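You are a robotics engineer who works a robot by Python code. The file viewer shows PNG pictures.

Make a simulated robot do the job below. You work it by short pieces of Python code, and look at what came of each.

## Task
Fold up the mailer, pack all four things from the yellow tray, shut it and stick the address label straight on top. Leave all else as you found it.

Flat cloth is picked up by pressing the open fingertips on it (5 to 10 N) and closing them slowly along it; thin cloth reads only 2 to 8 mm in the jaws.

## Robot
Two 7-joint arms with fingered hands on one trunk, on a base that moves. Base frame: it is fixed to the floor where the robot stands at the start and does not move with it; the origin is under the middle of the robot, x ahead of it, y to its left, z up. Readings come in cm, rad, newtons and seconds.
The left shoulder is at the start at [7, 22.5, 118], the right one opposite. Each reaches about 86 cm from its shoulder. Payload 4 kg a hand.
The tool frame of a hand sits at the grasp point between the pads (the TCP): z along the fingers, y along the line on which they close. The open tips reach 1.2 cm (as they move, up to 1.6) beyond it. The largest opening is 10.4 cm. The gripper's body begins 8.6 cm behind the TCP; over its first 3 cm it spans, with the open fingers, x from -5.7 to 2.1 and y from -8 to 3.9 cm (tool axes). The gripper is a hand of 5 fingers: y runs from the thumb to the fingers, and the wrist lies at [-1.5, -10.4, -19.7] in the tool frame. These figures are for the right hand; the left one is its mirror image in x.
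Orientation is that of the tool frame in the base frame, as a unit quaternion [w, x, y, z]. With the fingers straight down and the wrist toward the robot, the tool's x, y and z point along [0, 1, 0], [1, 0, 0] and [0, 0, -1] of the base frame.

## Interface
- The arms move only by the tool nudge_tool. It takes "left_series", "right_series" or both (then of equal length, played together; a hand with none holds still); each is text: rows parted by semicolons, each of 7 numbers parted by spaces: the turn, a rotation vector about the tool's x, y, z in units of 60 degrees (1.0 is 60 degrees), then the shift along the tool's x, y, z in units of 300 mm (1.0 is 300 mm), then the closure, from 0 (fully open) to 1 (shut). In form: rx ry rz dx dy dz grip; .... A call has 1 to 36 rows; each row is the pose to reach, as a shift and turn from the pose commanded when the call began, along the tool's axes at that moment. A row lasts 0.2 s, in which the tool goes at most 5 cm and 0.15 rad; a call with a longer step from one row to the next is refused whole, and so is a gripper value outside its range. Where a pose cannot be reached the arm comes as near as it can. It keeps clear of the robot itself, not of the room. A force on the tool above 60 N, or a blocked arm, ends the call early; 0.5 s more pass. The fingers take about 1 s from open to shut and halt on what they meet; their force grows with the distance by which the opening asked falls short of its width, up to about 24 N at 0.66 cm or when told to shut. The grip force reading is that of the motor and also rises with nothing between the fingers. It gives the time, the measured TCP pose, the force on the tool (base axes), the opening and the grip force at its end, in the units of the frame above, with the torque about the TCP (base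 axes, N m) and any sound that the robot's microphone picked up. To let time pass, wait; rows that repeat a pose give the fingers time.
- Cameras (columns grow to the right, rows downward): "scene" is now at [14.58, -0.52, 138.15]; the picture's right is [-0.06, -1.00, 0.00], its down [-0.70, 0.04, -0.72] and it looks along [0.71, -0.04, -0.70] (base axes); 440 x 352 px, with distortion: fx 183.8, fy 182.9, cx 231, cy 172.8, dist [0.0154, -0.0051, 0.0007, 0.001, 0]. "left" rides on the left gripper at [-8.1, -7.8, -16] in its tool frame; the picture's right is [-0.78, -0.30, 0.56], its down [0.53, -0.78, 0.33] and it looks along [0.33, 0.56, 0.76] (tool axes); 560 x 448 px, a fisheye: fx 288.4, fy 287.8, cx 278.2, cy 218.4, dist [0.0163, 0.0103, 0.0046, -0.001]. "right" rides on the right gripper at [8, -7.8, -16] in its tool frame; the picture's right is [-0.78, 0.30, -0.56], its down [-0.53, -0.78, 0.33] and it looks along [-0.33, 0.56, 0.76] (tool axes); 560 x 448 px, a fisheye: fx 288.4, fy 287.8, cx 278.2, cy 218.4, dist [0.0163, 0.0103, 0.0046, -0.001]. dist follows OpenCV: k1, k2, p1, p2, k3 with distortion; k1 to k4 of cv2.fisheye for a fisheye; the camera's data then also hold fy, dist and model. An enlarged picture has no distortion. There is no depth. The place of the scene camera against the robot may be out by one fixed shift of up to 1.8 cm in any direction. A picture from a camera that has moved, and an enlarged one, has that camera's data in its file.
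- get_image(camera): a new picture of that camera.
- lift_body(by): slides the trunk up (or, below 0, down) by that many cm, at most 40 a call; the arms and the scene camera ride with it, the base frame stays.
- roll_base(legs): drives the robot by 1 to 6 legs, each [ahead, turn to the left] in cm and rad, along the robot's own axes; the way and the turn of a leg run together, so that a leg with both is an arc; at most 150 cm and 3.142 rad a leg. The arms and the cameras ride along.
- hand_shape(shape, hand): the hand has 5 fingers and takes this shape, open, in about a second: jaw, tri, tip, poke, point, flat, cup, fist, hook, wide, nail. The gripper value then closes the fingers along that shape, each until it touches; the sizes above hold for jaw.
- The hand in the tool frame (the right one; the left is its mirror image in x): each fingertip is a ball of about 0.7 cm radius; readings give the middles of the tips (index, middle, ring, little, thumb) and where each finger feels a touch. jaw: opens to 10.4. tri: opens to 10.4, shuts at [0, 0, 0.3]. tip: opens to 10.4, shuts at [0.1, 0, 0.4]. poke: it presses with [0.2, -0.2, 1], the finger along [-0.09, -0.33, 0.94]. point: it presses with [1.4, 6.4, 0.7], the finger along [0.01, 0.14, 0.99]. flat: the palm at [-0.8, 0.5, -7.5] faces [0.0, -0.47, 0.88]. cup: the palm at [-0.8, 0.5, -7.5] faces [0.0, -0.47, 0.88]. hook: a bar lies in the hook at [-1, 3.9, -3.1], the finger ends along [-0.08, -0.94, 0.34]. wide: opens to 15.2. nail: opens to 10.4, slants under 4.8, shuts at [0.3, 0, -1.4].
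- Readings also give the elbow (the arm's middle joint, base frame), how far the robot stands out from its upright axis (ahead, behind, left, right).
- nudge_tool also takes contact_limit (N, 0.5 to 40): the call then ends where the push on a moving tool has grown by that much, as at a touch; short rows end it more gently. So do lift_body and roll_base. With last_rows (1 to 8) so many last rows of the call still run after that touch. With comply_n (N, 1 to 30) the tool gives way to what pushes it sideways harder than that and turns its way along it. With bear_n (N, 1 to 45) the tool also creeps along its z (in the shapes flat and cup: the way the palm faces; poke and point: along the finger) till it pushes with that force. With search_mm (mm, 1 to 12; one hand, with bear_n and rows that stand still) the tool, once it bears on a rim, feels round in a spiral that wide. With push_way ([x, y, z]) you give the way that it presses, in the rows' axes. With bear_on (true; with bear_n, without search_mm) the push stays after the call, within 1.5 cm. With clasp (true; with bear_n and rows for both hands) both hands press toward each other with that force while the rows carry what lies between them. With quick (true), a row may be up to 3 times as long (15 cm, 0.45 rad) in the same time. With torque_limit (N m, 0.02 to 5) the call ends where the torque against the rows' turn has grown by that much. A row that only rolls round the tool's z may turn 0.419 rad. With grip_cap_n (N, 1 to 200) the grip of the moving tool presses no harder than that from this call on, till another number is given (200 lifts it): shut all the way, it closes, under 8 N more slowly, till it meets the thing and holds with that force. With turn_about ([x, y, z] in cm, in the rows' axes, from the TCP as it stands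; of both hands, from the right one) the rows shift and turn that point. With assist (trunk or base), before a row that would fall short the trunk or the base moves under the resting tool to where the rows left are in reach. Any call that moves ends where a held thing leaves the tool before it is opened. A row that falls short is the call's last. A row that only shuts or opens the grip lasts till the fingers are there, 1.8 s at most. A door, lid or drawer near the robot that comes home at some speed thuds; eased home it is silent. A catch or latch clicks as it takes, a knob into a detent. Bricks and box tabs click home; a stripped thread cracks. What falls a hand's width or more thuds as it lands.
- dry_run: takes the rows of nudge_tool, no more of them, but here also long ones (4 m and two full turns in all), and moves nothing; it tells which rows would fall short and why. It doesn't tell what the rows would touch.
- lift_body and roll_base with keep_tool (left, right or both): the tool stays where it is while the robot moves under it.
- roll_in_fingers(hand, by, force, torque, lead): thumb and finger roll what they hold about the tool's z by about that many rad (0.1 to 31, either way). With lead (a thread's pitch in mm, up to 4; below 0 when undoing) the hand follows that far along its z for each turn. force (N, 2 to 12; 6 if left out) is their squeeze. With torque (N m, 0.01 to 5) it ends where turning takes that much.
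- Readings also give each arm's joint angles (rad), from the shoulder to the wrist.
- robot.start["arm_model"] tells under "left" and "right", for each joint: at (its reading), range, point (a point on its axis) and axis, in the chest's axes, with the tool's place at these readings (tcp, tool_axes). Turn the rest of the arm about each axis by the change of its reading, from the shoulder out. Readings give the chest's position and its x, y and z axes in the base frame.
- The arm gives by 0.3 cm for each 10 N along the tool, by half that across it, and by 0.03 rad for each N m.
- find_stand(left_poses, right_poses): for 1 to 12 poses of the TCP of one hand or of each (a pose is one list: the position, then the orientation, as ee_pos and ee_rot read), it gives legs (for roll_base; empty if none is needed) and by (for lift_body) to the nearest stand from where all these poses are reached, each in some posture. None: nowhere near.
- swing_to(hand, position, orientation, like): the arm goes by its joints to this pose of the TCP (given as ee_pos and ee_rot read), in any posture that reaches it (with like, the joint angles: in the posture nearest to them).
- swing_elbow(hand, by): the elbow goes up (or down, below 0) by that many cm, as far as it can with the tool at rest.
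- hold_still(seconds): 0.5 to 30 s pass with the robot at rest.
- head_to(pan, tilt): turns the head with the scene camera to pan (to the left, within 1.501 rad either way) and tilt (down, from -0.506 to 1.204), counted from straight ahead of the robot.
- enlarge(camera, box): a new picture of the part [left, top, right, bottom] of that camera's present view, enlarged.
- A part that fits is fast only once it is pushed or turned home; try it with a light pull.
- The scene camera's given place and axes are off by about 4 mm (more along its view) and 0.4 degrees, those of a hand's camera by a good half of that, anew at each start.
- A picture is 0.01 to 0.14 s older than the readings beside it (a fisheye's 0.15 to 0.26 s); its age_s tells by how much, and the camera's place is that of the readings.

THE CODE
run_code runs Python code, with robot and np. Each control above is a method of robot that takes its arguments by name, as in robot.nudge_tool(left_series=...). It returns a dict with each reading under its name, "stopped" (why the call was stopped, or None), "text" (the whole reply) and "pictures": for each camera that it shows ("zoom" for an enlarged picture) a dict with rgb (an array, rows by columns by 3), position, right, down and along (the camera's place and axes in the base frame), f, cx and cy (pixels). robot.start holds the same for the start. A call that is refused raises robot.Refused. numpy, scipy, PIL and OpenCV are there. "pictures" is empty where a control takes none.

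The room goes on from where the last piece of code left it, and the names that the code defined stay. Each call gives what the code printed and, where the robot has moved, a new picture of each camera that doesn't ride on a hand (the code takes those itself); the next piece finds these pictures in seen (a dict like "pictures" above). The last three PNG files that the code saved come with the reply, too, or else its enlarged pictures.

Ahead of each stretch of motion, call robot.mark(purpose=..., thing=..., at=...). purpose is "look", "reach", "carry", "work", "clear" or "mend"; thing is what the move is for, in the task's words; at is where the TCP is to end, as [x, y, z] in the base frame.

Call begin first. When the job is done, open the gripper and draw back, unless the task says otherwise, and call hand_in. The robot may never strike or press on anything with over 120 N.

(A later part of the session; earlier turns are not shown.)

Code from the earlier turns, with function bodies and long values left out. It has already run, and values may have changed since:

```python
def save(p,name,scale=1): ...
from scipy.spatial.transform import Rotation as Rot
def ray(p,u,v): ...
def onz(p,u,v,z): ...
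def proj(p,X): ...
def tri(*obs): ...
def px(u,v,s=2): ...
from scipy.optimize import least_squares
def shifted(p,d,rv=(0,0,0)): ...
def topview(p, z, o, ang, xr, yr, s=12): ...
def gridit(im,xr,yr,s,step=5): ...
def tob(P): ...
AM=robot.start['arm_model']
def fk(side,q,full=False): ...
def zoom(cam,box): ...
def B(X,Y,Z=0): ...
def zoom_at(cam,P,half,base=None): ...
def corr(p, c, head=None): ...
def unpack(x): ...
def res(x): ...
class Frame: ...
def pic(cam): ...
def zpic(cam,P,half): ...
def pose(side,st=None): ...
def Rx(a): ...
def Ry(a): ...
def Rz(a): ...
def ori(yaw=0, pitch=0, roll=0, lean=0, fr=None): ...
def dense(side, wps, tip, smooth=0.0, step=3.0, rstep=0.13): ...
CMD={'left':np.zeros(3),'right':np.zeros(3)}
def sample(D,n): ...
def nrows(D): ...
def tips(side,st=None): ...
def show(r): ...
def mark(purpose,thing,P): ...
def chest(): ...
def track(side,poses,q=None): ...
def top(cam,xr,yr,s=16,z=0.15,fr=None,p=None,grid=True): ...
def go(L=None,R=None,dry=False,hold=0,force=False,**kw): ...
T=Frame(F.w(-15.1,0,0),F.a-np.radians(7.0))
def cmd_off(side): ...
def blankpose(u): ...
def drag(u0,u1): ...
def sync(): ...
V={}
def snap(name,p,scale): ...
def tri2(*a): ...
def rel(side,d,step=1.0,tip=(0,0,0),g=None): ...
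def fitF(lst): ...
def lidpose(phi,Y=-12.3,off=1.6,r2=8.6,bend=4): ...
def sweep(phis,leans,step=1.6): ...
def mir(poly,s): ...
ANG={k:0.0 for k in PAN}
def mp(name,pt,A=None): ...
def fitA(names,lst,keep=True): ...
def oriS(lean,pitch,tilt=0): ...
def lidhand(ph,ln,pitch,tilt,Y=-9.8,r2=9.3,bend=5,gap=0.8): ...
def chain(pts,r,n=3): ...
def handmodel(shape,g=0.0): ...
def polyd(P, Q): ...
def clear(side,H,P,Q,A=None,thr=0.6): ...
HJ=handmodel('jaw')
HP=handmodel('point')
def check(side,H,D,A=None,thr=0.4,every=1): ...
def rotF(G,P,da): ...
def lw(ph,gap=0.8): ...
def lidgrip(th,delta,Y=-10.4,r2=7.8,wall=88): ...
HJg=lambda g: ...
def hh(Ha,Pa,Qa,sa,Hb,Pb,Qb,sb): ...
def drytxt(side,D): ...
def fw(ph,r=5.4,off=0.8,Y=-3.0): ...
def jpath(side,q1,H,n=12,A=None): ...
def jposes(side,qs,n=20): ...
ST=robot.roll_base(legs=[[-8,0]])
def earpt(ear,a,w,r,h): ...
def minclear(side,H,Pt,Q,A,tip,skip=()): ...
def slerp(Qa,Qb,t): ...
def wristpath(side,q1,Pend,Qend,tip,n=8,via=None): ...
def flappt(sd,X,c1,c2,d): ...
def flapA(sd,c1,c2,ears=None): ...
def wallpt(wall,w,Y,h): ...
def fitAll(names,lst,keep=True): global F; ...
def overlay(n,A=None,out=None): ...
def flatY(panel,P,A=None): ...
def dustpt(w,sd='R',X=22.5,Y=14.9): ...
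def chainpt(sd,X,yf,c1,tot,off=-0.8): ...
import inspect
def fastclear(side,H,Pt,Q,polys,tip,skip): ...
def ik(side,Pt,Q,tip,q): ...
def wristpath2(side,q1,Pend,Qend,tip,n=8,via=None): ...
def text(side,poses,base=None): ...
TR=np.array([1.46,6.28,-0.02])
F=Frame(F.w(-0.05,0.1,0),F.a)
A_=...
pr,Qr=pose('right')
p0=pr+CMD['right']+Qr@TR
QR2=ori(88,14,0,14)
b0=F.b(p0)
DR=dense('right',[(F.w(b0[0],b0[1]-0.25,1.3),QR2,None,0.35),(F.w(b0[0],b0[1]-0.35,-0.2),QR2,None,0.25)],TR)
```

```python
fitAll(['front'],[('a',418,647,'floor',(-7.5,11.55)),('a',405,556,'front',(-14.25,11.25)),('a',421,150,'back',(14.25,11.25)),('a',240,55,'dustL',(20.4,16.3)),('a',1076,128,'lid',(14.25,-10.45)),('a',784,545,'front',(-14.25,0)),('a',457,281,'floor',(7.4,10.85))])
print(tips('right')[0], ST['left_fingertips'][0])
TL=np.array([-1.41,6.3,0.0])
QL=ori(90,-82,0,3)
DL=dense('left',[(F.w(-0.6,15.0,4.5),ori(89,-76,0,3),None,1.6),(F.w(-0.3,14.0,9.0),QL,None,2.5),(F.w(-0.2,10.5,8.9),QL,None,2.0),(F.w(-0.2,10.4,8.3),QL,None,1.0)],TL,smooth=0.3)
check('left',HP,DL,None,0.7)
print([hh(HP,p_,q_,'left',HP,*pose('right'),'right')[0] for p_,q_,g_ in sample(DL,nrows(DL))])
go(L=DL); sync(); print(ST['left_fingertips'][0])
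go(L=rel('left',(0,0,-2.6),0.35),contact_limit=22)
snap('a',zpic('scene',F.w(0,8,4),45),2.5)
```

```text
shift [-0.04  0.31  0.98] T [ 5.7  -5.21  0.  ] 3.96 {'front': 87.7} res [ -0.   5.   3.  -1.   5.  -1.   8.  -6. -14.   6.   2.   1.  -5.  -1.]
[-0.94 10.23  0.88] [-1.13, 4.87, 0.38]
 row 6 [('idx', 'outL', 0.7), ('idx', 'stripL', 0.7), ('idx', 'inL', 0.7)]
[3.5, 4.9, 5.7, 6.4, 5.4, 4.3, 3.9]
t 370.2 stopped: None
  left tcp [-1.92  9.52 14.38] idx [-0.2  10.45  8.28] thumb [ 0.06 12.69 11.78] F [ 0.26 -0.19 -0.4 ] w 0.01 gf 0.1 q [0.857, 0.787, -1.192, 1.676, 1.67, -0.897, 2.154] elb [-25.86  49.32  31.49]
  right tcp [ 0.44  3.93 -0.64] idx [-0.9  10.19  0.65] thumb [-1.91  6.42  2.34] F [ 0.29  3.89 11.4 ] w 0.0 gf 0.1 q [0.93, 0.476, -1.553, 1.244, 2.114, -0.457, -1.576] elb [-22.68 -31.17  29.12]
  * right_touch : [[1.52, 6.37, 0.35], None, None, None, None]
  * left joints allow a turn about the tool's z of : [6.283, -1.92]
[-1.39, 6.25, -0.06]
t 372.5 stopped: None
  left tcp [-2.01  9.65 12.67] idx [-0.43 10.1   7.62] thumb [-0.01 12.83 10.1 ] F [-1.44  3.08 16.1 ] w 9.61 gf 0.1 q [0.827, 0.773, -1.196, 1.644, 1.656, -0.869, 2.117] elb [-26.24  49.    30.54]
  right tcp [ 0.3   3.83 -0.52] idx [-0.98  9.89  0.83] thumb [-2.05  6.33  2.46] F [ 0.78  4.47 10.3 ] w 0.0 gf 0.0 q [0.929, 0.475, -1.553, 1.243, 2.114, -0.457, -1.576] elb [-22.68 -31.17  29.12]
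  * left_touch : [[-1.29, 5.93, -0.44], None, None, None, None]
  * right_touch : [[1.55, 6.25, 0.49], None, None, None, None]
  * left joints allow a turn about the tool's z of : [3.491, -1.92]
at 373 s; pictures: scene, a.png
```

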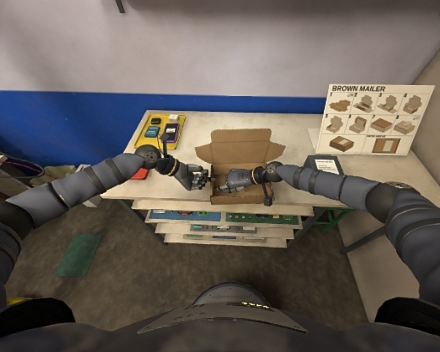

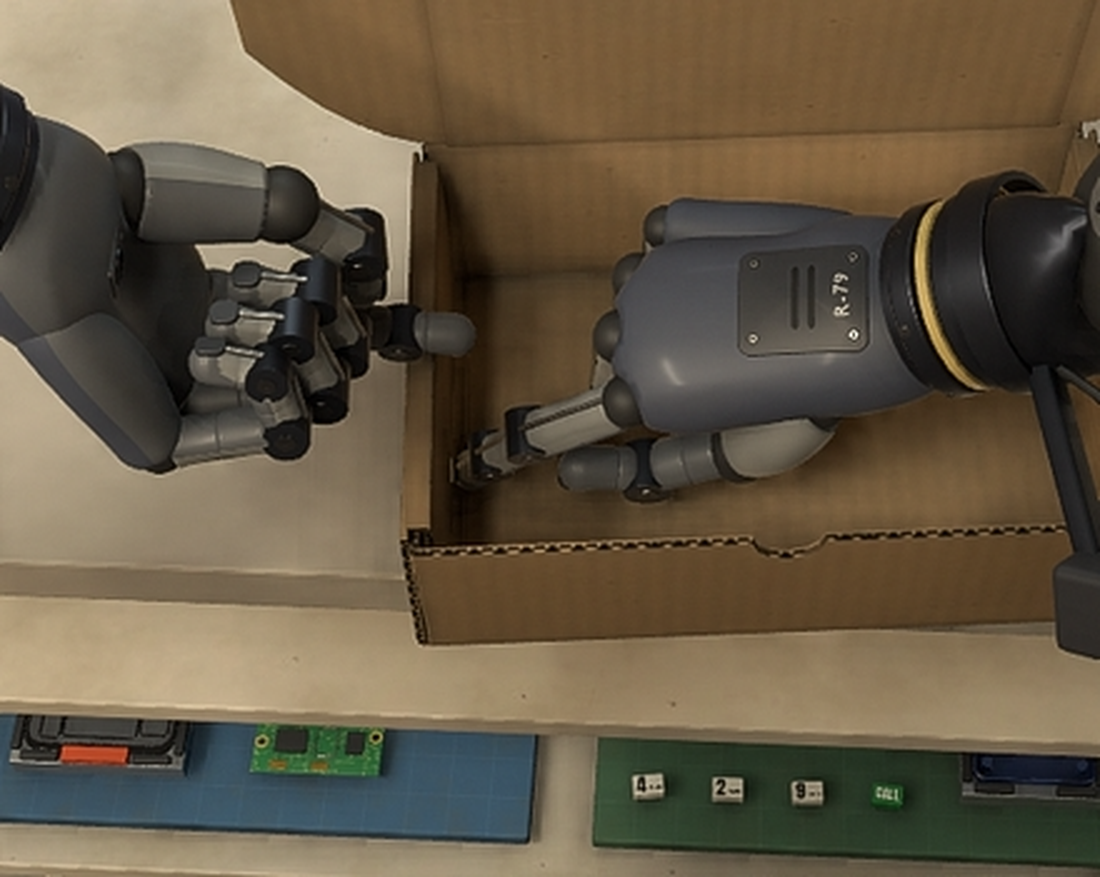

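```python
snap('t',zpic('scene',T.w(42,37,1),30),2.5)
snap('s',zpic('scene',T.w(12,-40,6),30),2.5)
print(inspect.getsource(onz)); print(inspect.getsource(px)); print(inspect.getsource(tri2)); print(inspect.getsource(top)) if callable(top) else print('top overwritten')
```

```text
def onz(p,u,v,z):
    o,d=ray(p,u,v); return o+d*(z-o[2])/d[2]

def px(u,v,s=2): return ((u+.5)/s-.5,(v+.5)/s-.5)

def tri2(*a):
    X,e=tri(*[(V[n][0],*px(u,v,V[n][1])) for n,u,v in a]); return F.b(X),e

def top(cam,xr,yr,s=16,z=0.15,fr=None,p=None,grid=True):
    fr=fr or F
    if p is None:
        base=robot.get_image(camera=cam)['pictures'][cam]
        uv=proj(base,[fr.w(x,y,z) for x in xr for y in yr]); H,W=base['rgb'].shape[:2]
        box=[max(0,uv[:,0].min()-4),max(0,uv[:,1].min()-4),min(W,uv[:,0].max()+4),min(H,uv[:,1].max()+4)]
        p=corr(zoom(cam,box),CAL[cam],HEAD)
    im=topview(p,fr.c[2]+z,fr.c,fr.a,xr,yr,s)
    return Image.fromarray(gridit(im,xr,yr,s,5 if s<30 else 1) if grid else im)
at 373 s; pictures: t.png, s.png
```

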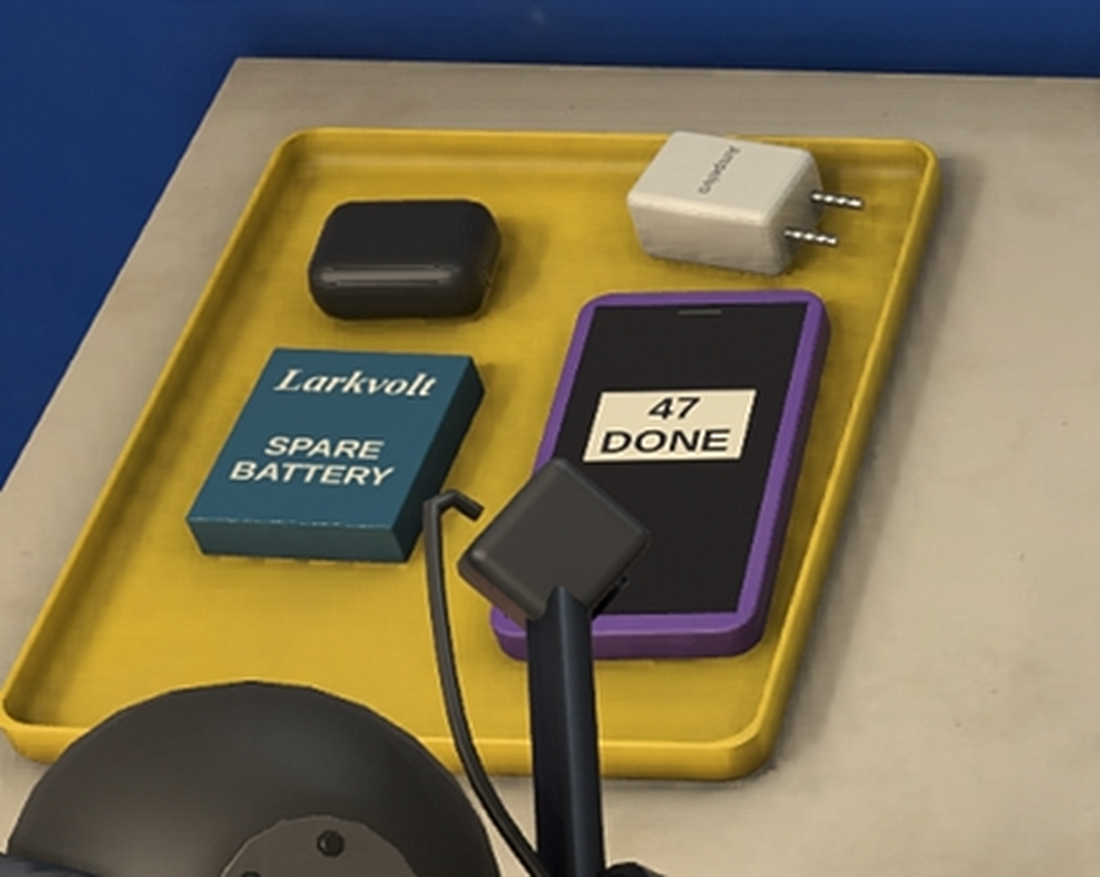

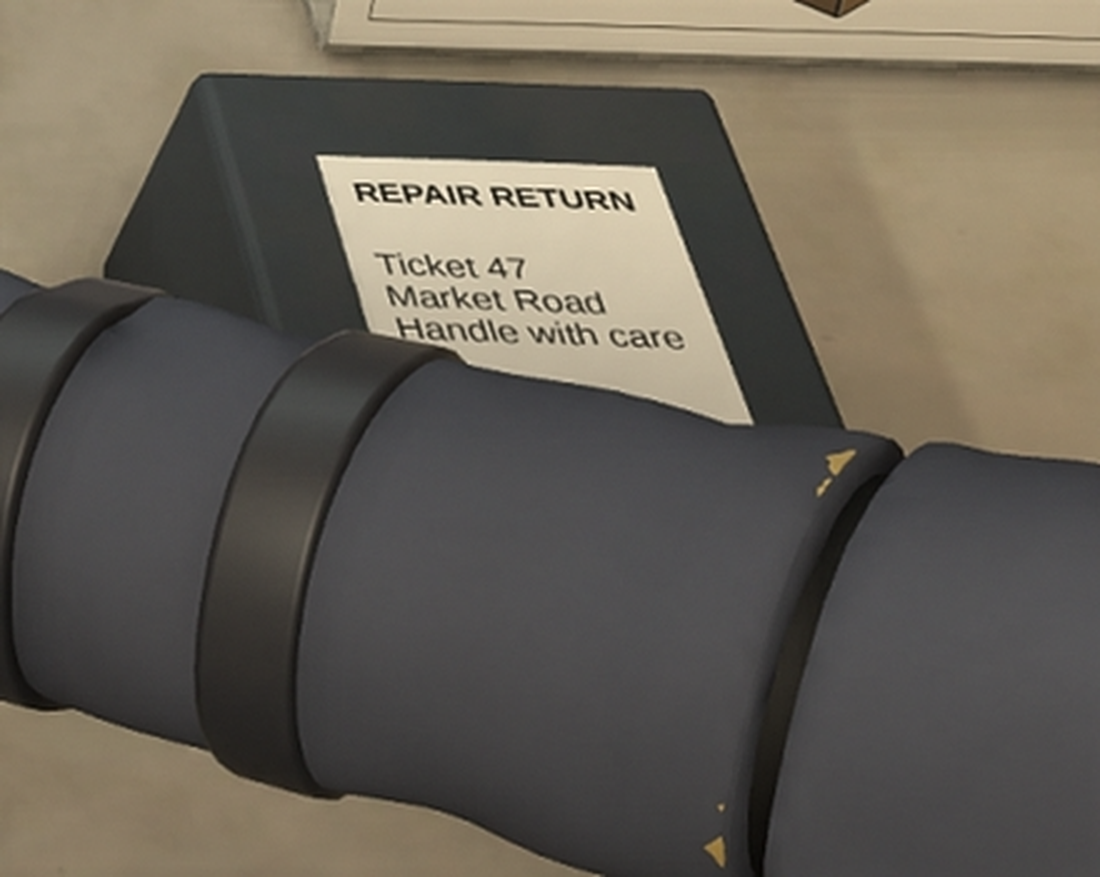

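```python
def tz(n,u,v,z,fr=None): return (fr or T).b(onz(V[n][0],*px(u,v,V[n][1]),85.0+z)).round(2)
def hgt(n,bot,tp,z0=0.3):
    B=onz(V[n][0],*px(*bot,V[n][1]),85+z0); hs=np.linspace(0,6,121)
    uv=(proj(V[n][0],B+np.outer(hs,[0,0,1]))+.5)*V[n][1]-.5; i=np.argmin(np.linalg.norm(uv-tp,axis=1)); return T.b(B).round(2),hs[i]+z0,np.linalg.norm(uv[i]-tp)
print('T z',T.c)
print('bat',hgt('t',(404,562),(391,528)),hgt('t',(203,555),(188,520)),hgt('t',(485,392),(472,356)))
for q in((275,349),(472,356),(391,528),(188,520)): print(tz('t',*q,1.9))
print('phone',hgt('t',(735,655),(732,628)))
for q in((584,291),(826,290),(756,629),(487,630)): print(tz('t',*q,1.5))
print('ear',hgt('t',(400,319),(385,268)))
for q in((335,200),(492,200),(465,268),(308,268)): print(tz('t',*q,2.8))
print('chg',hgt('t',(783,277),(768,220)),hgt('t',(645,255),(628,197)))
for q in((675,130),(815,148),(768,220),(626,197)): print(tz('t',*q,3.2))
print('prongs',tz('t',863,203,1.8),tz('t',838,241,1.8))
print('tray',[tz('t',*q,1.6) for q in((295,127),(945,140),(757,755),(-10,725))],hgt('t',(700,779),(696,748),0))
print('bench',tz('t',237,58,0),tz('t',1099,78,0))
```

```text
T z [48.28 42.69 85.  ]
bat (array([34.88, 38.42,  0.3 ]), np.float64(1.55), np.float64(1.3114172442828544)) (array([34.93, 44.22,  0.3 ]), np.float64(1.55), np.float64(1.954343939265741)) (array([42.34, 38.13,  0.3 ]), np.float64(1.6500000000000001), np.float64(0.9220545760501029))
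[42.09 43.81  1.9 ]
[42.01 37.94  1.9 ]
[34.5  38.16  1.9 ]
[34.6  43.94  1.9 ]
phone (array([31.49, 28.15,  0.3 ]), np.float64(1.25), np.float64(5.58999726082379))
[45.65 35.66  1.5 ]
[46.  28.4  1.5]
[31.29 27.23  1.5 ]
[30.95 34.59  1.5 ]
ear (array([45.62, 41.64,  0.3 ]), np.float64(2.1), np.float64(4.8340990679184745))
[48.  43.5  2.8]
[48.2  38.76  2.8 ]
[44.92 38.67  2.8 ]
[44.72 43.32  2.8 ]
chg (array([48.11, 30.45,  0.3 ]), np.float64(2.4), np.float64(1.0475493678656986)) (array([49.01, 34.96,  0.3 ]), np.float64(2.4), np.float64(1.472731555190284))
[51.35 33.82  3.2 ]
[50.62 29.33  3.2 ]
[47.03 29.98  3.2 ]
[47.97 34.5   3.2 ]
prongs [49.86 28.    1.8 ] [47.97 28.38  1.8 ]
tray [array([53.26, 46.77,  1.6 ]), array([53.43, 26.18,  1.6 ]), array([26.4 , 26.08,  1.6 ]), array([26.68, 46.8 ,  1.6 ])] (array([27.  , 28.16,  0.  ]), np.float64(1.1), np.float64(6.616100886161354))
bench [59.16 51.1   0.  ] [59.23 22.5   0.  ]
at 373 s; pictures: none, as the robot has not moved
```

```python
for k,v in HJ.items(): print(k,len(v),v.min(0),v.max(0))
print('shoulder',T.b(chest()[0]+chest()[1]@np.array(AM['left']['point'][1])), {k:ST[k] for k in ST if 'stands' in k or 'base' in k or 'trunk' in k})
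Z0=np.zeros(3)
picks=[('phone-',(39.5,31.5,1.4),(-86,0,0,0),-1.2),('phone-l',(39.5,31.5,1.4),(-86,0,0,8),-1.2),('phone+',(39.5,31.5,1.4),(94,0,0,0),2.4),('bat',(38.7,41.1,1.5),(-1,0,0,0),0.3),('ear',(47.3,41.5,1.7),(0,5,0,0),0.3),('chg',(50.3,32.3,1.7),(-11,5,0,0),0.3),
 ('place',(15.4,-2,1.3),(0,0,0,0),0.3),('placeR',(15.4,-6.5,2.6),(0,0,0,0),0.3),('above',(13,-2,13),(0,0,0,0),0.3)]
for dx,dz in((11,-8),(13,-8),(13,-13),(15,-8)):
    off=-(T.R@np.array([dx,dx*0.04,dz])); print(dx,dz)
    for nm,p_,o_,q7 in picks:
        a=ik('left',T.w(*p_)+off,ori(*o_,fr=T),Z0,[0.8,0.5,-1.0,1.2,1.5,-0.8,q7])
        print('   ',nm,a[0].round(2),round(a[1],2),round(a[2],2))
```

```text
palm 16 [ -4.5  -3.  -11.8   1.4] [ 0.7  2.2 -8.   1.4]
wrist 3 [ -1.5 -10.4 -19.7   3.7] [ -1.5  -5.6 -13.4   5. ]
cam 2 [  5.   -7.8 -16.8   1.3] [  8.   -7.6 -16.4   2.3]
idx 10 [ 0.62  2.7  -7.7   0.72] [1.   5.85 0.3  0.82]
mid 10 [-1.1   2.9  -7.8   0.72] [-1.    5.85  0.38  0.82]
ring 10 [-2.9   2.5  -8.    0.72] [-2.75  5.9   0.    0.82]
lit 10 [-4.7   1.9  -8.3   0.72] [-4.25  5.65 -1.88  0.82]
thumb 10 [ 0.   -5.85 -9.3   0.72] [ 0.6  -2.8   0.25  1.  ]
shoulder [-41.93  19.51  47.11] {'trunk travel left (down, up)': [-81.6, 12.4], 'stands out': [57.7, 27.0, 52.0, 42.6]}
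11 -8
    phone- [ 1.16  0.26 -1.1   0.23  1.91 -1.37 -2.21] 25.42 0.77
    phone-l [ 2.97 -0.4  -0.39  0.03  1.86 -1.21 -3.  ] 125.64 2.8
    phone+ [ 2.97  0.2  -0.05  0.03  2.27 -2.01 -3.  ] 127.1 1.99
    bat [ 1.34  0.42  2.57  0.03  2.86 -1.   -0.64] 23.55 1.14
    ear [ 1.29  0.32 -0.9   0.23  1.48 -0.58 -0.5 ] 32.07 0.58
    chg [ 2.97  0.4  -0.06  0.03  2.19 -2.01 -3.  ] 132.82 2.23
    place [ 1.    0.31 -1.46  1.71  0.4  -1.43  1.38] 0.0 0.0
    placeR [ 1.04  0.18 -1.48  1.63  0.42 -1.47  1.41] 0.0 0.0
    above [ 1.29  0.34 -1.49  1.93  0.68 -1.61  1.49] 0.0 0.0
13 -8
    phone- [ 1.22  0.2  -1.42  0.23  2.15 -1.36 -2.2 ] 32.13 0.89
    phone-l [ 2.97 -0.4  -0.39  0.03  1.86 -1.21 -3.  ] 124.82 2.8
    phone+ [ 2.97 -0.4  -0.68  0.03  1.62 -2.01 -3.  ] 111.02 1.58
    bat [ 1.22  0.39 -0.96  0.16  1.34 -0.73 -0.48] 0.0 0.0
    ear [ 1.26  0.34 -0.94  0.4   1.44 -0.69 -0.5 ] 35.35 0.62
    chg [ 1.26  0.33 -1.03  0.23  1.37 -0.61 -0.83] 20.15 0.48
    place [ 0.97  0.32 -1.46  1.77  0.37 -1.47  1.4 ] 0.0 0.0
    placeR [ 1.02  0.19 -1.48  1.7   0.39 -1.52  1.43] 0.0 0.0
    above [ 1.29  0.34 -1.49  1.99  0.67 -1.66  1.53] 0.0 0.0
13 -13
    phone- [ 1.33  0.21 -1.19  0.25  2.01 -1.45 -2.  ] 26.17 0.7
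    phone-l [ 2.97 -0.4  -1.    0.03  1.3  -1.41 -3.  ] 103.24 2.52
    phone+ [ 1.93 -0.2  -0.41  0.23  2.39 -1.49  0.  ] 92.44 2.64
    bat [ 1.22  0.55 -1.04  0.52  1.25 -0.84 -0.2 ] 0.0 0.0
    ear [ 1.42  0.29 -0.93  0.03  1.42 -0.72 -0.63] 18.59 0.41
    chg [ 1.34  0.17 -1.    0.4   1.37 -0.79 -0.5 ] 36.88 0.58
    place [ 1.09  0.33 -1.46  1.85  0.48 -1.55  1.42] 0.0 0.0
    placeR [ 1.14  0.19 -1.48  1.77  0.51 -1.59  1.46] 0.0 0.0
    above [ 1.47  0.34 -1.52  2.01  0.85 -1.65  1.58] 0.0 0.0
15 -8
    phone- [ 1.16  0.2  -0.89  0.23  1.76 -1.45 -2.4 ] 24.86 1.0
    phone-l [ 2.97 -0.4  -1.17  0.03  1.09 -1.61 -3.  ] 103.32 2.32
    phone+ [ 2.97 -0.4  -1.08  0.03  1.24 -1.41 -3.  ] 107.59 2.29
    bat [ 1.1   0.59 -1.04  0.6   1.24 -0.76 -0.16] 0.0 0.0
    ear [ 1.38  0.22 -0.84  0.03  1.51 -0.44 -0.85] 7.6 0.32
    chg [ 2.97 -0.    0.31  0.03  2.52 -2.01 -3.  ] 135.27 2.31
    place [ 0.94  0.33 -1.46  1.84  0.33 -1.52  1.42] 0.0 0.0
    placeR [ 0.99  0.2  -1.49  1.76  0.36 -1.57  1.46] 0.0 0.0
    above [ 1.27  0.34 -1.5   2.06  0.66 -1.7   1.57] 0.0 0.0
at 373 s; pictures: none, as the robot has not moved
```

```python
q=np.array(ST['left_joint angles']); T_,M_,ps_,ax_=fk('left',q,True)
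wt=M_.T@(ps_[5]-T_); print('wrist in tool',wt, [ (M_.T@(p-T_)).round(1) for p in ps_[4:]])
for q4 in(0.03,0.3,0.5,0.7):
    q2=q.copy(); q2[3]=q4; a=fk('left',q2,True)[2]; print(q4,np.linalg.norm(a[5]-a[1]))
S=T.b(chest()[0]+chest()[1]@ps_[1]); print(S)
for nm,p_,o_,q7 in picks:
    W=T.b(T.w(*p_)+ori(*o_,fr=T)@wt); print(nm,W.round(1))
def quat(Q): x=Rot.from_matrix(Q).as_quat(); return [float(x[3]),float(x[0]),float(x[1]),float(x[2])]
def P7(P,Q): return [float(v) for v in P]+quat(Q)
for sel in (['phone-','bat','ear','chg','place'],['phone+','bat','ear','chg','place']):
    r_=robot.find_stand(left_poses=[P7(T.w(*p_),ori(*o_,fr=T)) for nm,p_,o_,q7 in picks if nm in sel]); print(r_['text'][:400])
print({k:ST[k] for k in ST if 'base' in k or 'position' in k or 'heading' in k})
```

```text
wrist in tool [  1.49 -10.44 -19.72] [array([ 15.2, -12. , -35.6]), array([  1.5, -10.4, -19.7]), array([  1.5,  -7.1, -15.3])]
0.03 64.05375264343319
0.3 63.880685066920805
0.5 63.00277490104376
0.7 61.49601301040016
[-41.93  19.51  47.11]
phone- [40.3 42.  21.1]
phone-l [37.5 42.  21. ]
phone+ [38.7 21.  21.1]
bat [28.3 42.8 21.2]
ear [35.2 43.  20.4]
chg [38.7 36.1 20.4]
place [ 5.  -0.5 21. ]
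placeR [ 5.  -5.  22.3]
above [ 2.6 -0.5 32.7]
legs: [[0.0, 0.588], [27.04, 0.0], [0.0, -1.112]]
by: -20.0
legs: [[0.0, 0.588], [27.04, 0.0], [0.0, -1.112]]
by: -10.0
{'robot x, y, heading': [2.82, 28.53, 0.277], 'chest position': [2.43, 28.29, 132.1]}
at 373 s; pictures: scene
```

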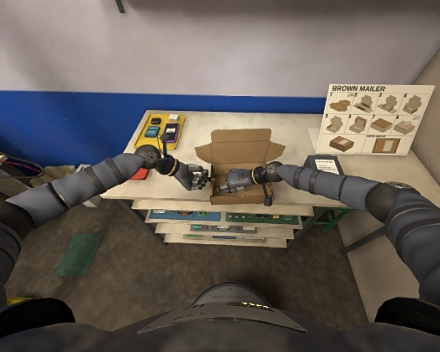

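```python
def ikc(side,P,Q,tip,q,bx,by,h,zc):
    C0,R0=chest(); R1=T.R@Rz(h); C1=T.w(bx,by,0); C1[2]=zc
    q=np.array(q,float); Pn=C0+R0@R1.T@(P-C1); Qn=R0@R1.T@Q
    rg=np.array(AM[side]['range']); Pt=R0.T@(Pn-Qn@tip-C0); Qt=R0.T@Qn; q0=q.copy()
    def f(x):
        T_,M=fk(side,x); return np.r_[T_-Pt,20*Rot.from_matrix(Qt@M.T).as_rotvec(),0.05*(x-q0)]
    s=least_squares(f,q,bounds=(rg[:,0],rg[:,1])); ps=fk(side,s.x,True)[2]
    return s.x.round(2),round(float(np.linalg.norm(s.fun[:6])),2),T.b(C1+R1@ps[3]).round(0)
picks=[('phone-',(39.5,31.5,1.4),(-86,0,0,0),-1.2),('phone-l',(39.5,31.5,1.4),(-86,0,0,12),-1.2),('phone+',(39.5,31.5,1.4),(94,0,0,0),2.4),('bat',(38.7,41.1,1.5),(-1,0,0,0),0.3),('ear',(47.3,41.5,1.7),(0,5,0,0),0.3),('chg',(50.3,32.3,1.7),(-11,5,0,0),0.3),
 ('place',(15.4,-4.5,1.3),(0,0,0,0),1.0),('placeR',(15.4,-9,2.6),(0,0,0,0),1.0),('above',(13,-4,13),(0,0,0,0),1.0)]
for st_ in((-32.5,-2.5,-20,116),(-32.5,-2.5,-24,120),(-32.5,3,-20,120)):
    print(st_)
    for nm,p_,o_,q7 in picks:
        print('   ',nm,*ikc('left',T.w(*p_),ori(*o_,fr=T),Z0,[1.2,0.7,-1.1,0.9,1.2,-0.9,q7],*st_))
```

```text
(-32.5, -2.5, -20, 116)
    phone- [ 1.3   0.8  -0.77  0.13  1.57 -1.64 -1.88] 0.38 [12. 29. 26.]
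    phone-l [ 0.96  1.07 -0.75  0.75  1.86 -1.39 -1.72] 0.0 [ 5. 38. 22.]
    phone+ [ 1.34  0.91 -1.48  1.    0.94 -1.74  2.08] 0.0 [10. 32. 26.]
    bat [ 0.98  1.44 -1.19  1.24  1.46 -0.71  0.18] 0.0 [-2. 45. 28.]
    ear [ 1.02  1.14 -0.99  0.78  1.42 -0.74 -0.09] 0.0 [ 5. 39. 24.]
    chg [ 1.09  0.98 -0.97  0.73  1.41 -0.79 -0.23] 0.0 [ 8. 35. 23.]
    place [ 1.07  0.72 -1.39  2.23  0.54 -1.79  1.7 ] 0.0 [10. 28. 19.]
    placeR [ 1.15  0.58 -1.42  2.14  0.59 -1.84  1.74] 0.0 [12. 23. 20.]
    above [ 1.39  0.71 -1.32  2.36  0.93 -1.97  1.79] 0.0 [13. 26. 27.]
(-32.5, -2.5, -24, 120)
    phone- [ 1.18  0.87 -0.73  0.13  1.62 -1.59 -1.93] 0.39 [12. 29. 28.]
    phone-l [ 0.79  1.13 -0.7   0.74  1.95 -1.32 -1.8 ] 0.0 [ 6. 37. 25.]
    phone+ [ 1.23  1.   -1.46  1.03  0.95 -1.67  2.13] 0.0 [11. 32. 29.]
    bat [ 0.9   1.51 -1.31  1.22  1.58 -0.54  0.16] 0.0 [-0. 44. 33.]
    ear [ 0.86  1.21 -0.96  0.77  1.55 -0.63 -0.14] 0.0 [ 5. 38. 27.]
    chg [ 0.95  1.06 -0.93  0.73  1.49 -0.7  -0.27] 0.0 [ 8. 35. 26.]
    place [ 0.94  0.8  -1.39  2.23  0.42 -1.73  1.73] 0.0 [10. 28. 21.]
    placeR [ 1.03  0.66 -1.42  2.15  0.48 -1.8   1.76] 0.0 [12. 23. 21.]
    above [ 1.24  0.8  -1.32  2.42  0.79 -1.96  1.81] 0.0 [13. 26. 28.]
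(-32.5, 3, -20, 120)
    phone- [ 1.11  0.81 -0.78  0.41  1.69 -1.52 -1.7 ] 0.0 [10. 36. 26.]
    phone-l [ 0.87  1.02 -0.77  0.87  1.86 -1.25 -1.64] 0.0 [ 5. 42. 24.]
    phone+ [ 1.29  0.79 -1.51  0.96  0.96 -1.72  2.18] 0.0 [12. 34. 28.]
    bat [ 0.93  1.37 -1.22  1.33  1.25 -0.66  0.44] 0.0 [-1. 49. 31.]
    ear [ 0.98  1.11 -1.07  0.91  1.29 -0.65  0.16] 0.0 [ 5. 44. 27.]
    chg [ 1.05  0.93 -1.04  0.8   1.32 -0.7  -0.05] 0.0 [ 8. 39. 25.]
    place [ 1.04  0.54 -1.46  2.05  0.45 -1.76  1.74] 0.0 [11. 27. 20.]
    placeR [ 1.11  0.41 -1.48  1.94  0.51 -1.79  1.76] 0.0 [12. 23. 21.]
    above [ 1.32  0.53 -1.4   2.22  0.79 -1.96  1.83] 0.0 [14. 26. 28.]
at 373 s; pictures: none, as the robot has not moved
```

```python
sync(); print(CMD)
pl,Ql=pose('left'); b0=F.b(pl+CMD['left']+Ql@TL)
QL=ori(88,-45,0,0,fr=T); PL=T.w(2,25,20)
DL=dense('left',[(F.w(b0+[0,0.3,2.6]),None,None,1.4),(PL,QL,None,3.6)],TL,smooth=0.6)
check('left',HP,DL,None,0.7)
mark('clear','mailer, left side wall',PL-QL@TL)
go(L=DL); sync()
snap('a',zpic('scene',F.w(2,0,5),70),2.5); overlay('a',out='o')
```

```text
{'left': array([ 0.12, -0.02, -0.77]), 'right': array([ 0.31, -0.29, -0.86])}
 row 0 [('idx', 'earFL', 0.5), ('idx', 'earBL', 0.5), ('idx', 'outL', -0.6), ('idx', 'stripL', -0.6), ('idx', 'inL', -0.6)]
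 row 1 [('idx', 'outL', 0.0), ('idx', 'stripL', -0.0), ('idx', 'inL', -0.0)]
t 375.6 stopped: None
  left tcp [-3.07 26.23 24.49] idx [-1.25 30.42 19.99] thumb [-0.78 30.15 24.16] F [-0.13  0.25  1.  ] w 0.0 gf 0.1 q [1.283, 0.997, -1.236, 1.82, 1.567, -1.611, 2.286] elb [-25.58  54.15  42.15]
  right tcp [ 0.4   3.75 -0.63] idx [-1.02  9.94  0.76] thumb [-1.95  6.23  2.36] F [-0.67  2.2  11.1 ] w 0.0 gf 0.2 q [0.929, 0.476, -1.55, 1.244, 2.117, -0.461, -1.581] elb [-22.68 -31.17  29.12]
  * right_touch : [[1.64, 6.38, 0.48], None, None, None, None]
  * left joints allow a turn about the tool's z of : [1.571, -1.047]
at 376 s; pictures: scene, a.png, o.png
```

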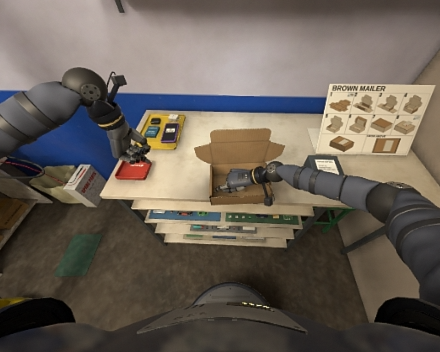

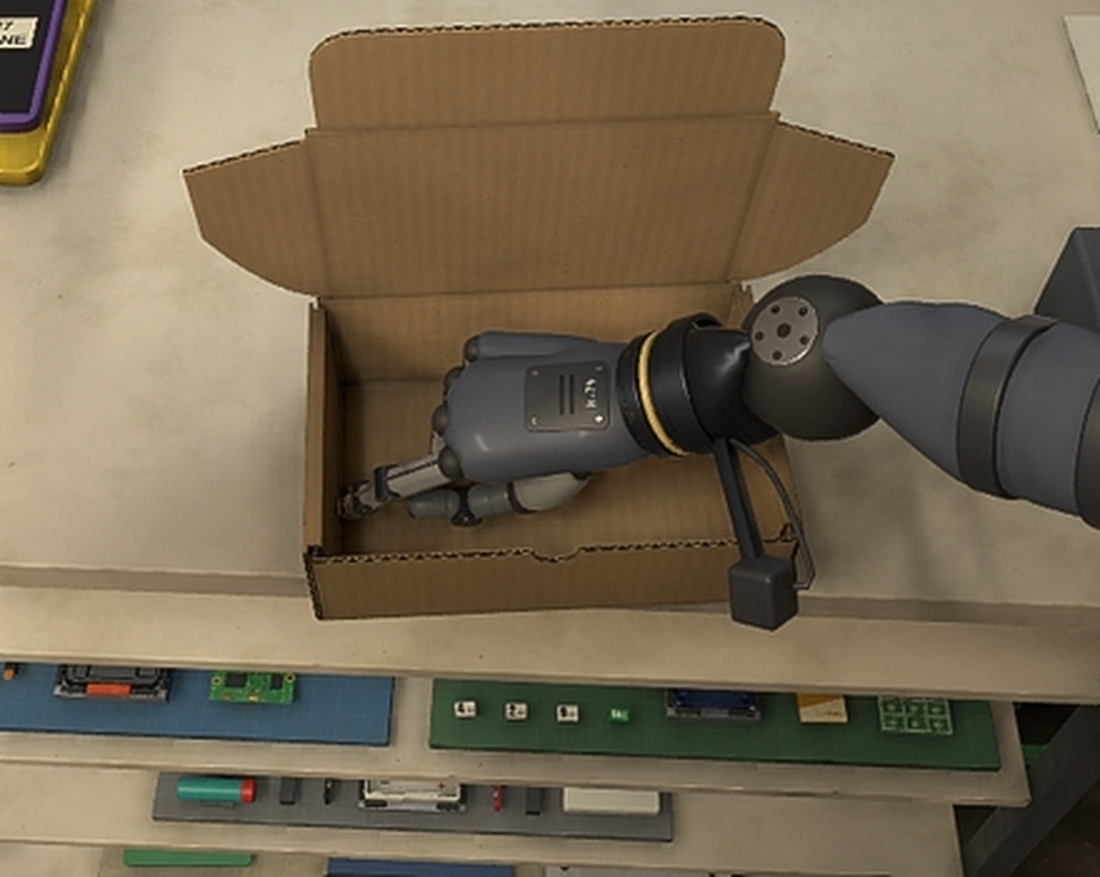

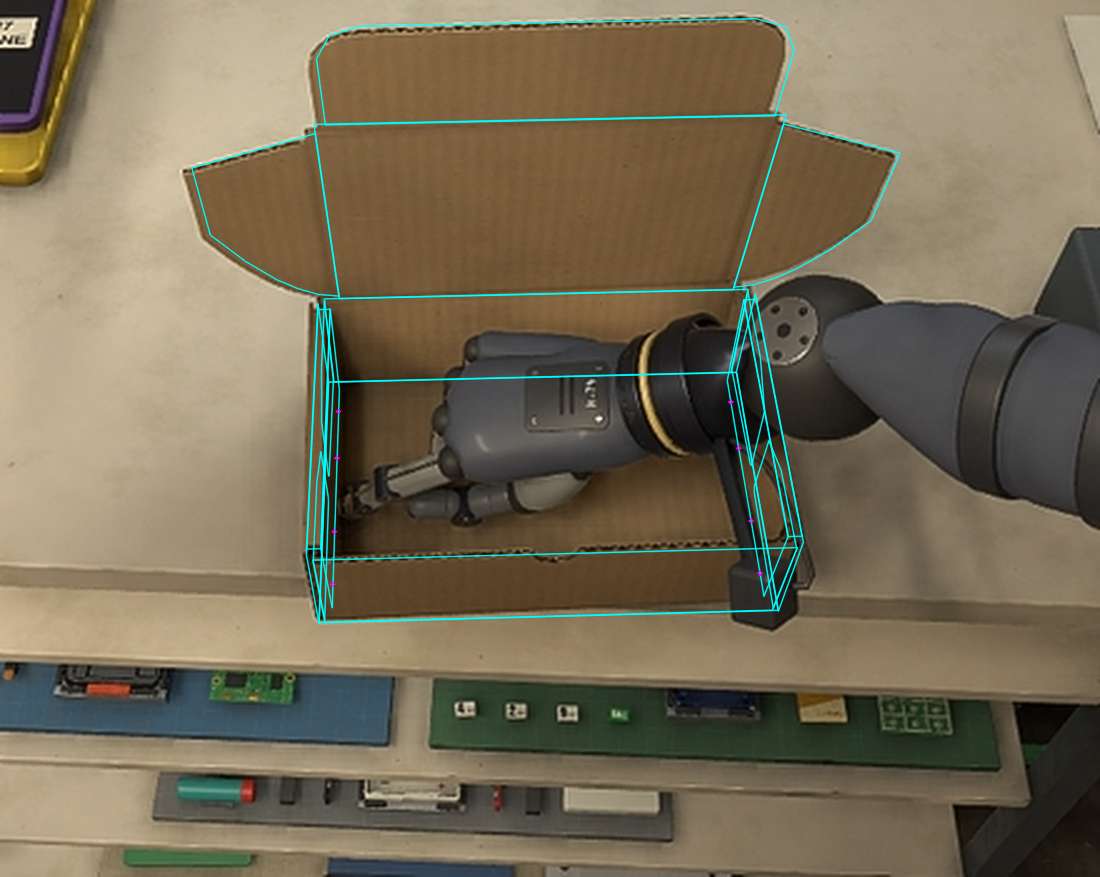

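```python
pr,Qr=pose('right'); hd=ST['robot x, y, heading'][2]; dv=15*np.array([np.cos(hd),np.sin(hd),0])
mark('carry','mailer, slide it onto the bench',pr+dv)
ST=robot.roll_base(legs=[[15.0,0.0]],contact_limit=20); show(ST)
F=Frame(F.c+dv,F.a)
print(ST['robot x, y, heading'],T.b(chest()[0]))
snap('a',zpic('scene',F.w(2,0,5),70),2.5); overlay('a',out='o')
```

```text
t 381.1 stopped: None
  left tcp [12.28 25.85 24.65] idx [14.09 30.05 20.15] thumb [14.56 29.78 24.32] F [-0.2   0.38 -0.2 ] w 0.0 gf 0.0 q [1.283, 0.998, -1.236, 1.82, 1.567, -1.611, 2.286] elb [-10.47  53.75  41.91]
  right tcp [15.52  3.46 -0.52] idx [14.02  9.63  0.88] thumb [13.14  5.9   2.48] F [-3.48  0.26 10.7 ] w 9.57 gf 0.0 q [0.925, 0.478, -1.545, 1.244, 2.121, -0.475, -1.592] elb [ -7.28 -31.54  28.72]
  * right_touch : [[1.76, 6.42, 0.42], None, None, None, None]
[17.89, 32.82, 0.281] [-32.52  -2.56  47.01]
at 381 s; pictures: scene, a.png, o.png
```

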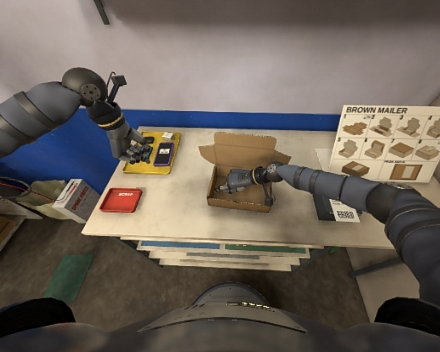

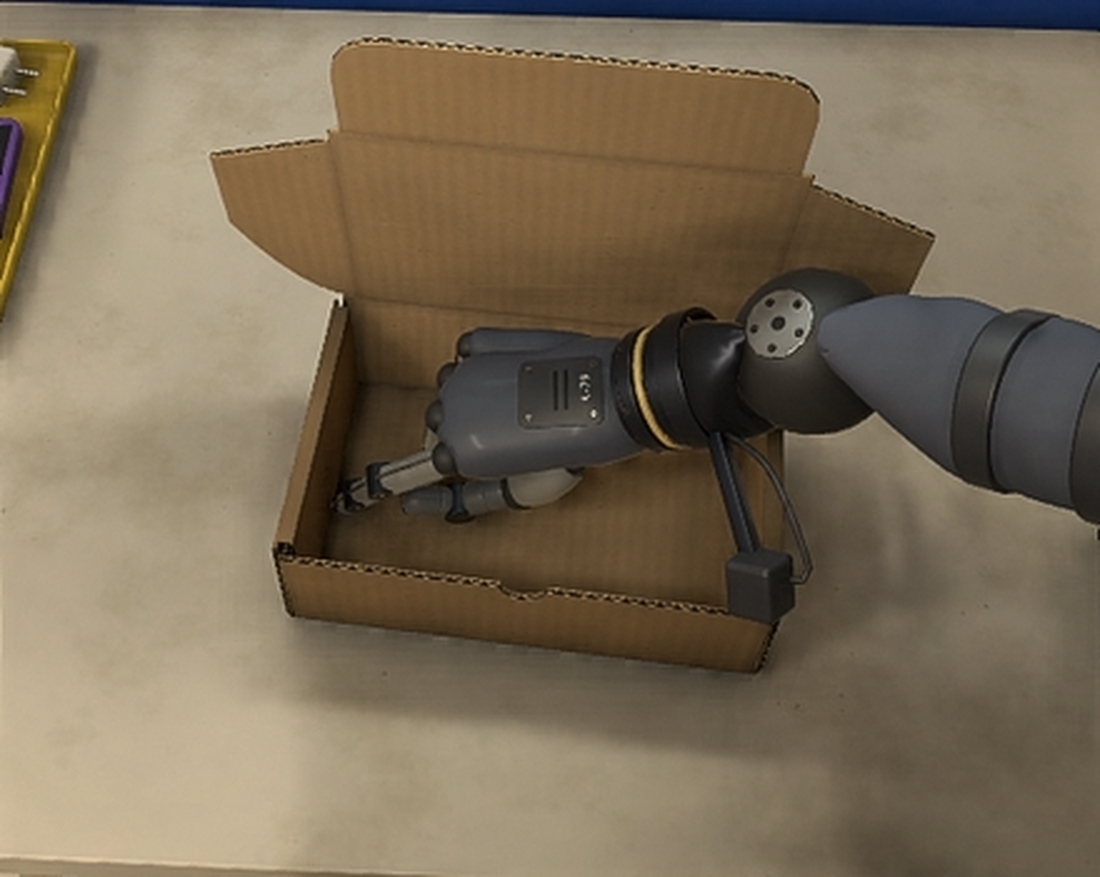

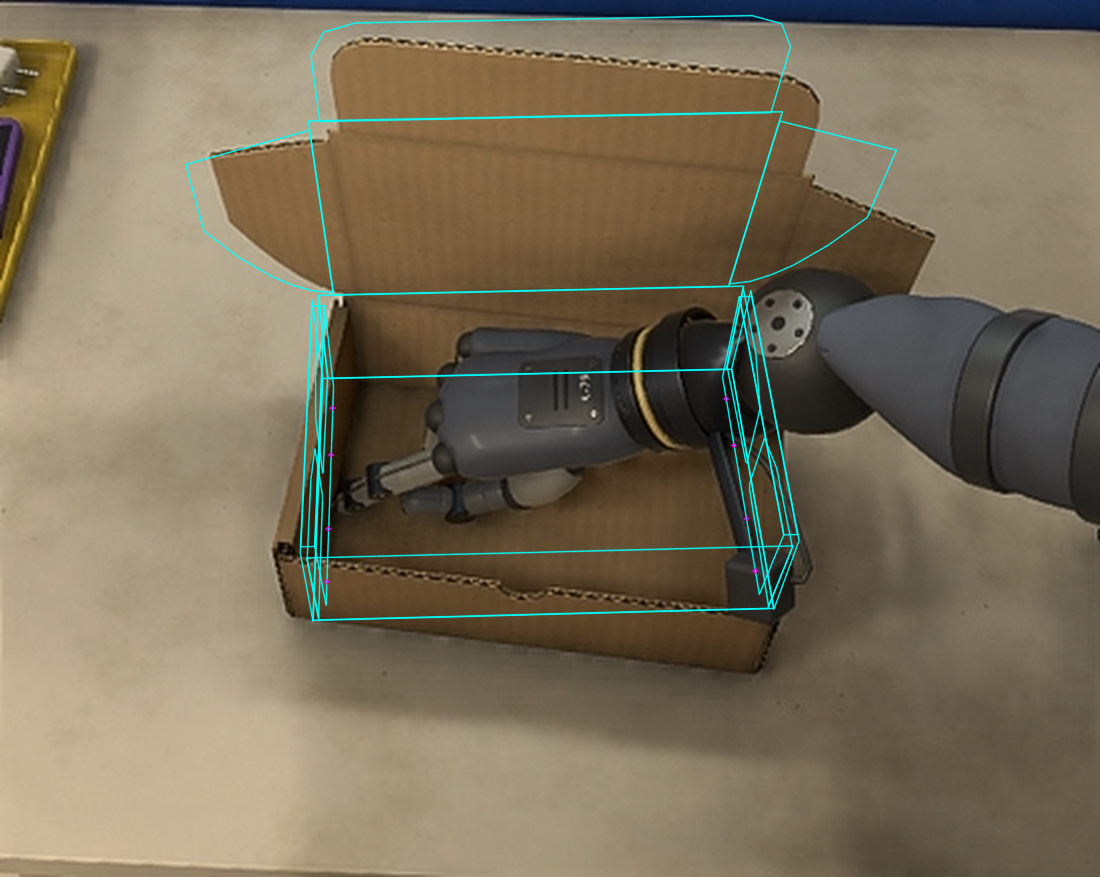

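```python
F=Frame(F.w(-2,0,0),F.a-np.radians(9))
fitAll(['front','lid'],[('a',295,615,'floor',(-7.5,11.55)),('a',760,671,'floor',(-7.5,-11.55)),('a',281,556,'front',(-14.25,11.25)),('a',345,295,'back',(14.25,11.25)),
 ('a',329,131,'lid',(28.75,10.45)),('a',813,176,'lid',(28.75,-10.45)),('a',211,155,'dustL',(25.8,16.3)),('a',936,237,'dustR',(25.8,-16.3)),('a',229,220,'dustL',(20.4,16.3)),('a',527,586,'front',(-14.25,0))])
sync(); print(CMD)
pr,Qr=pose('right'); b0=F.b(pr+CMD['right']+Qr@TR); print(b0,tips('right')[0])
QRp=ori(45,15,0,0,fr=T); PRp=T.w(5,-17,33)
DR=dense('right',[(F.w(b0+[-0.3,-0.4,2.2]),None,None,1.1),(F.w(-3.5,5,11),None,None,3.5),(PRp,QRp,None,4.2)],TR,smooth=0.5)
check('right',HP,DR,None,1.0)
QL=ori(90,-25,0,0,fr=T); PL=T.w(28,33,19)
DL=dense('left',[(PL,QL,None,3)],TL)
ps=go(L=DL,R=DR,dry=True)
```

```text
shift [ 0.32  0.04 -0.34] T [19.02 -4.74  0.  ] -5.38 {'front': 86.4, 'lid': 14.4} res [-3. -0. -3.  1.  1.  0.  1. -1.  2.  1.  1.  3.  1.  3. -0. -8.  3.  2. -2. -0.]
{'left': array([0., 0., 0.]), 'right': array([ 0.06, -0.02, -0.19])}
[-0.93  9.97  0.65] [-0.95 10.07  0.88]
 row 0 [('wrist', 'lid', 0.5), ('wrist', 'dustR', 0.4), ('idx', 'floor', 0.2), ('idx', 'earFL', 0.5), ('idx', 'outL', 0.8), ('idx', 'inL', 0.2), ('idx', 'table', 0.4), ('thumb', 'floor', 0.4), ('thumb', 'table', 0.6)]
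 row 1 [('wrist', 'lid', 0.5), ('wrist', 'dustR', 0.3), ('idx', 'earFL', 0.8), ('idx', 'inL', 0.4)]
 row 2 [('wrist', 'lid', 0.8), ('wrist', 'dustR', 0.4)]
14 rows: right hand would fall short: row 12, 13, 14 (row 12: joint 4 at its end (1 is at the shoulder); short by 1.9 cm and 0.052 rad; the last pose is in reach with the trunk moved by -15.0 cm; with assist the robot looks for a place from which the rows are in reach)
  end left q [ 1.51  0.73 -1.58  1.37  1.37 -1.64  2.17] elb [-24.93  44.51  45.59] wr [ 3.15 31.34 43.95] maxerr 4.4938668397781776e-14
  end right q [ 1.3   1.83 -1.3   2.51  1.47 -0.62  0.19] elb [-43.2  -56.94  49.25] wr [-20.83 -35.43  47.97] maxerr 7.372387954309112
at 381 s; pictures: scene
```

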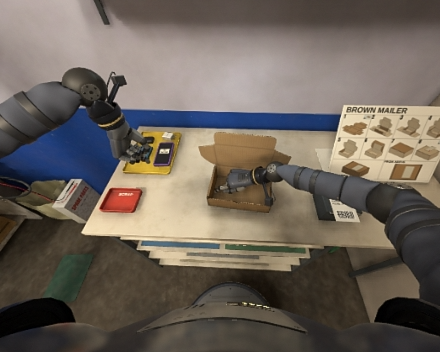

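```python
QRp=ori(60,14,0,3,fr=T); PRp=T.w(14,-22,19)
DR=dense('right',[(F.w(b0+[-0.4,-0.4,2.2]),None,None,1.1),(F.w(-3.5,6,11),None,None,3.5),(PRp,QRp,None,4.2)],TR,smooth=0.5)
check('right',HP,DR,None,1.0)
mark('reach','phone in the yellow tray',PL-QL@TL)
go(L=DL,R=DR); sync()
snap('a',zpic('scene',F.w(2,0,5),70),2.5); overlay('a',out='o')
```

```text
row 0 [('wrist', 'lid', 0.5), ('wrist', 'dustR', 0.4), ('idx', 'floor', 0.2), ('idx', 'earFL', 0.5), ('idx', 'outL', 0.8), ('idx', 'inL', 0.2), ('idx', 'table', 0.4), ('thumb', 'floor', 0.4), ('thumb', 'table', 0.7)]
 row 1 [('wrist', 'lid', 0.5), ('wrist', 'dustR', 0.4), ('idx', 'earFL', 0.8), ('idx', 'inL', 0.4)]
 row 2 [('wrist', 'lid', 0.8), ('wrist', 'dustR', 0.5)]
t 384.7 stopped: None
  left tcp [ 4.32 32.56 21.5 ] idx [ 5.19 38.33 18.83] thumb [ 5.78 36.71 22.67] F [0.06 1.1  0.8 ] w 0.0 gf 0.1 q [1.388, 0.733, -1.37, 1.391, 1.25, -1.737, 2.149] elb [-25.04  44.65  42.3 ]
  right tcp [ -4.47 -23.67  17.63] idx [ -3.35 -17.58  19.21] thumb [ -5.16 -20.75  21.03] F [-0.2   0.03  0.1 ] w 9.57 gf 0.1 q [1.276, 1.497, -1.7, 2.054, 2.091, -0.436, -0.988] elb [-32.72 -55.9   45.3 ]
  * left joints allow a turn about the tool's z of : [3.491, -1.222]
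  * right joints allow a turn about the tool's z of : [0.0, -2.967]
at 385 s; pictures: scene, a.png, o.png
```

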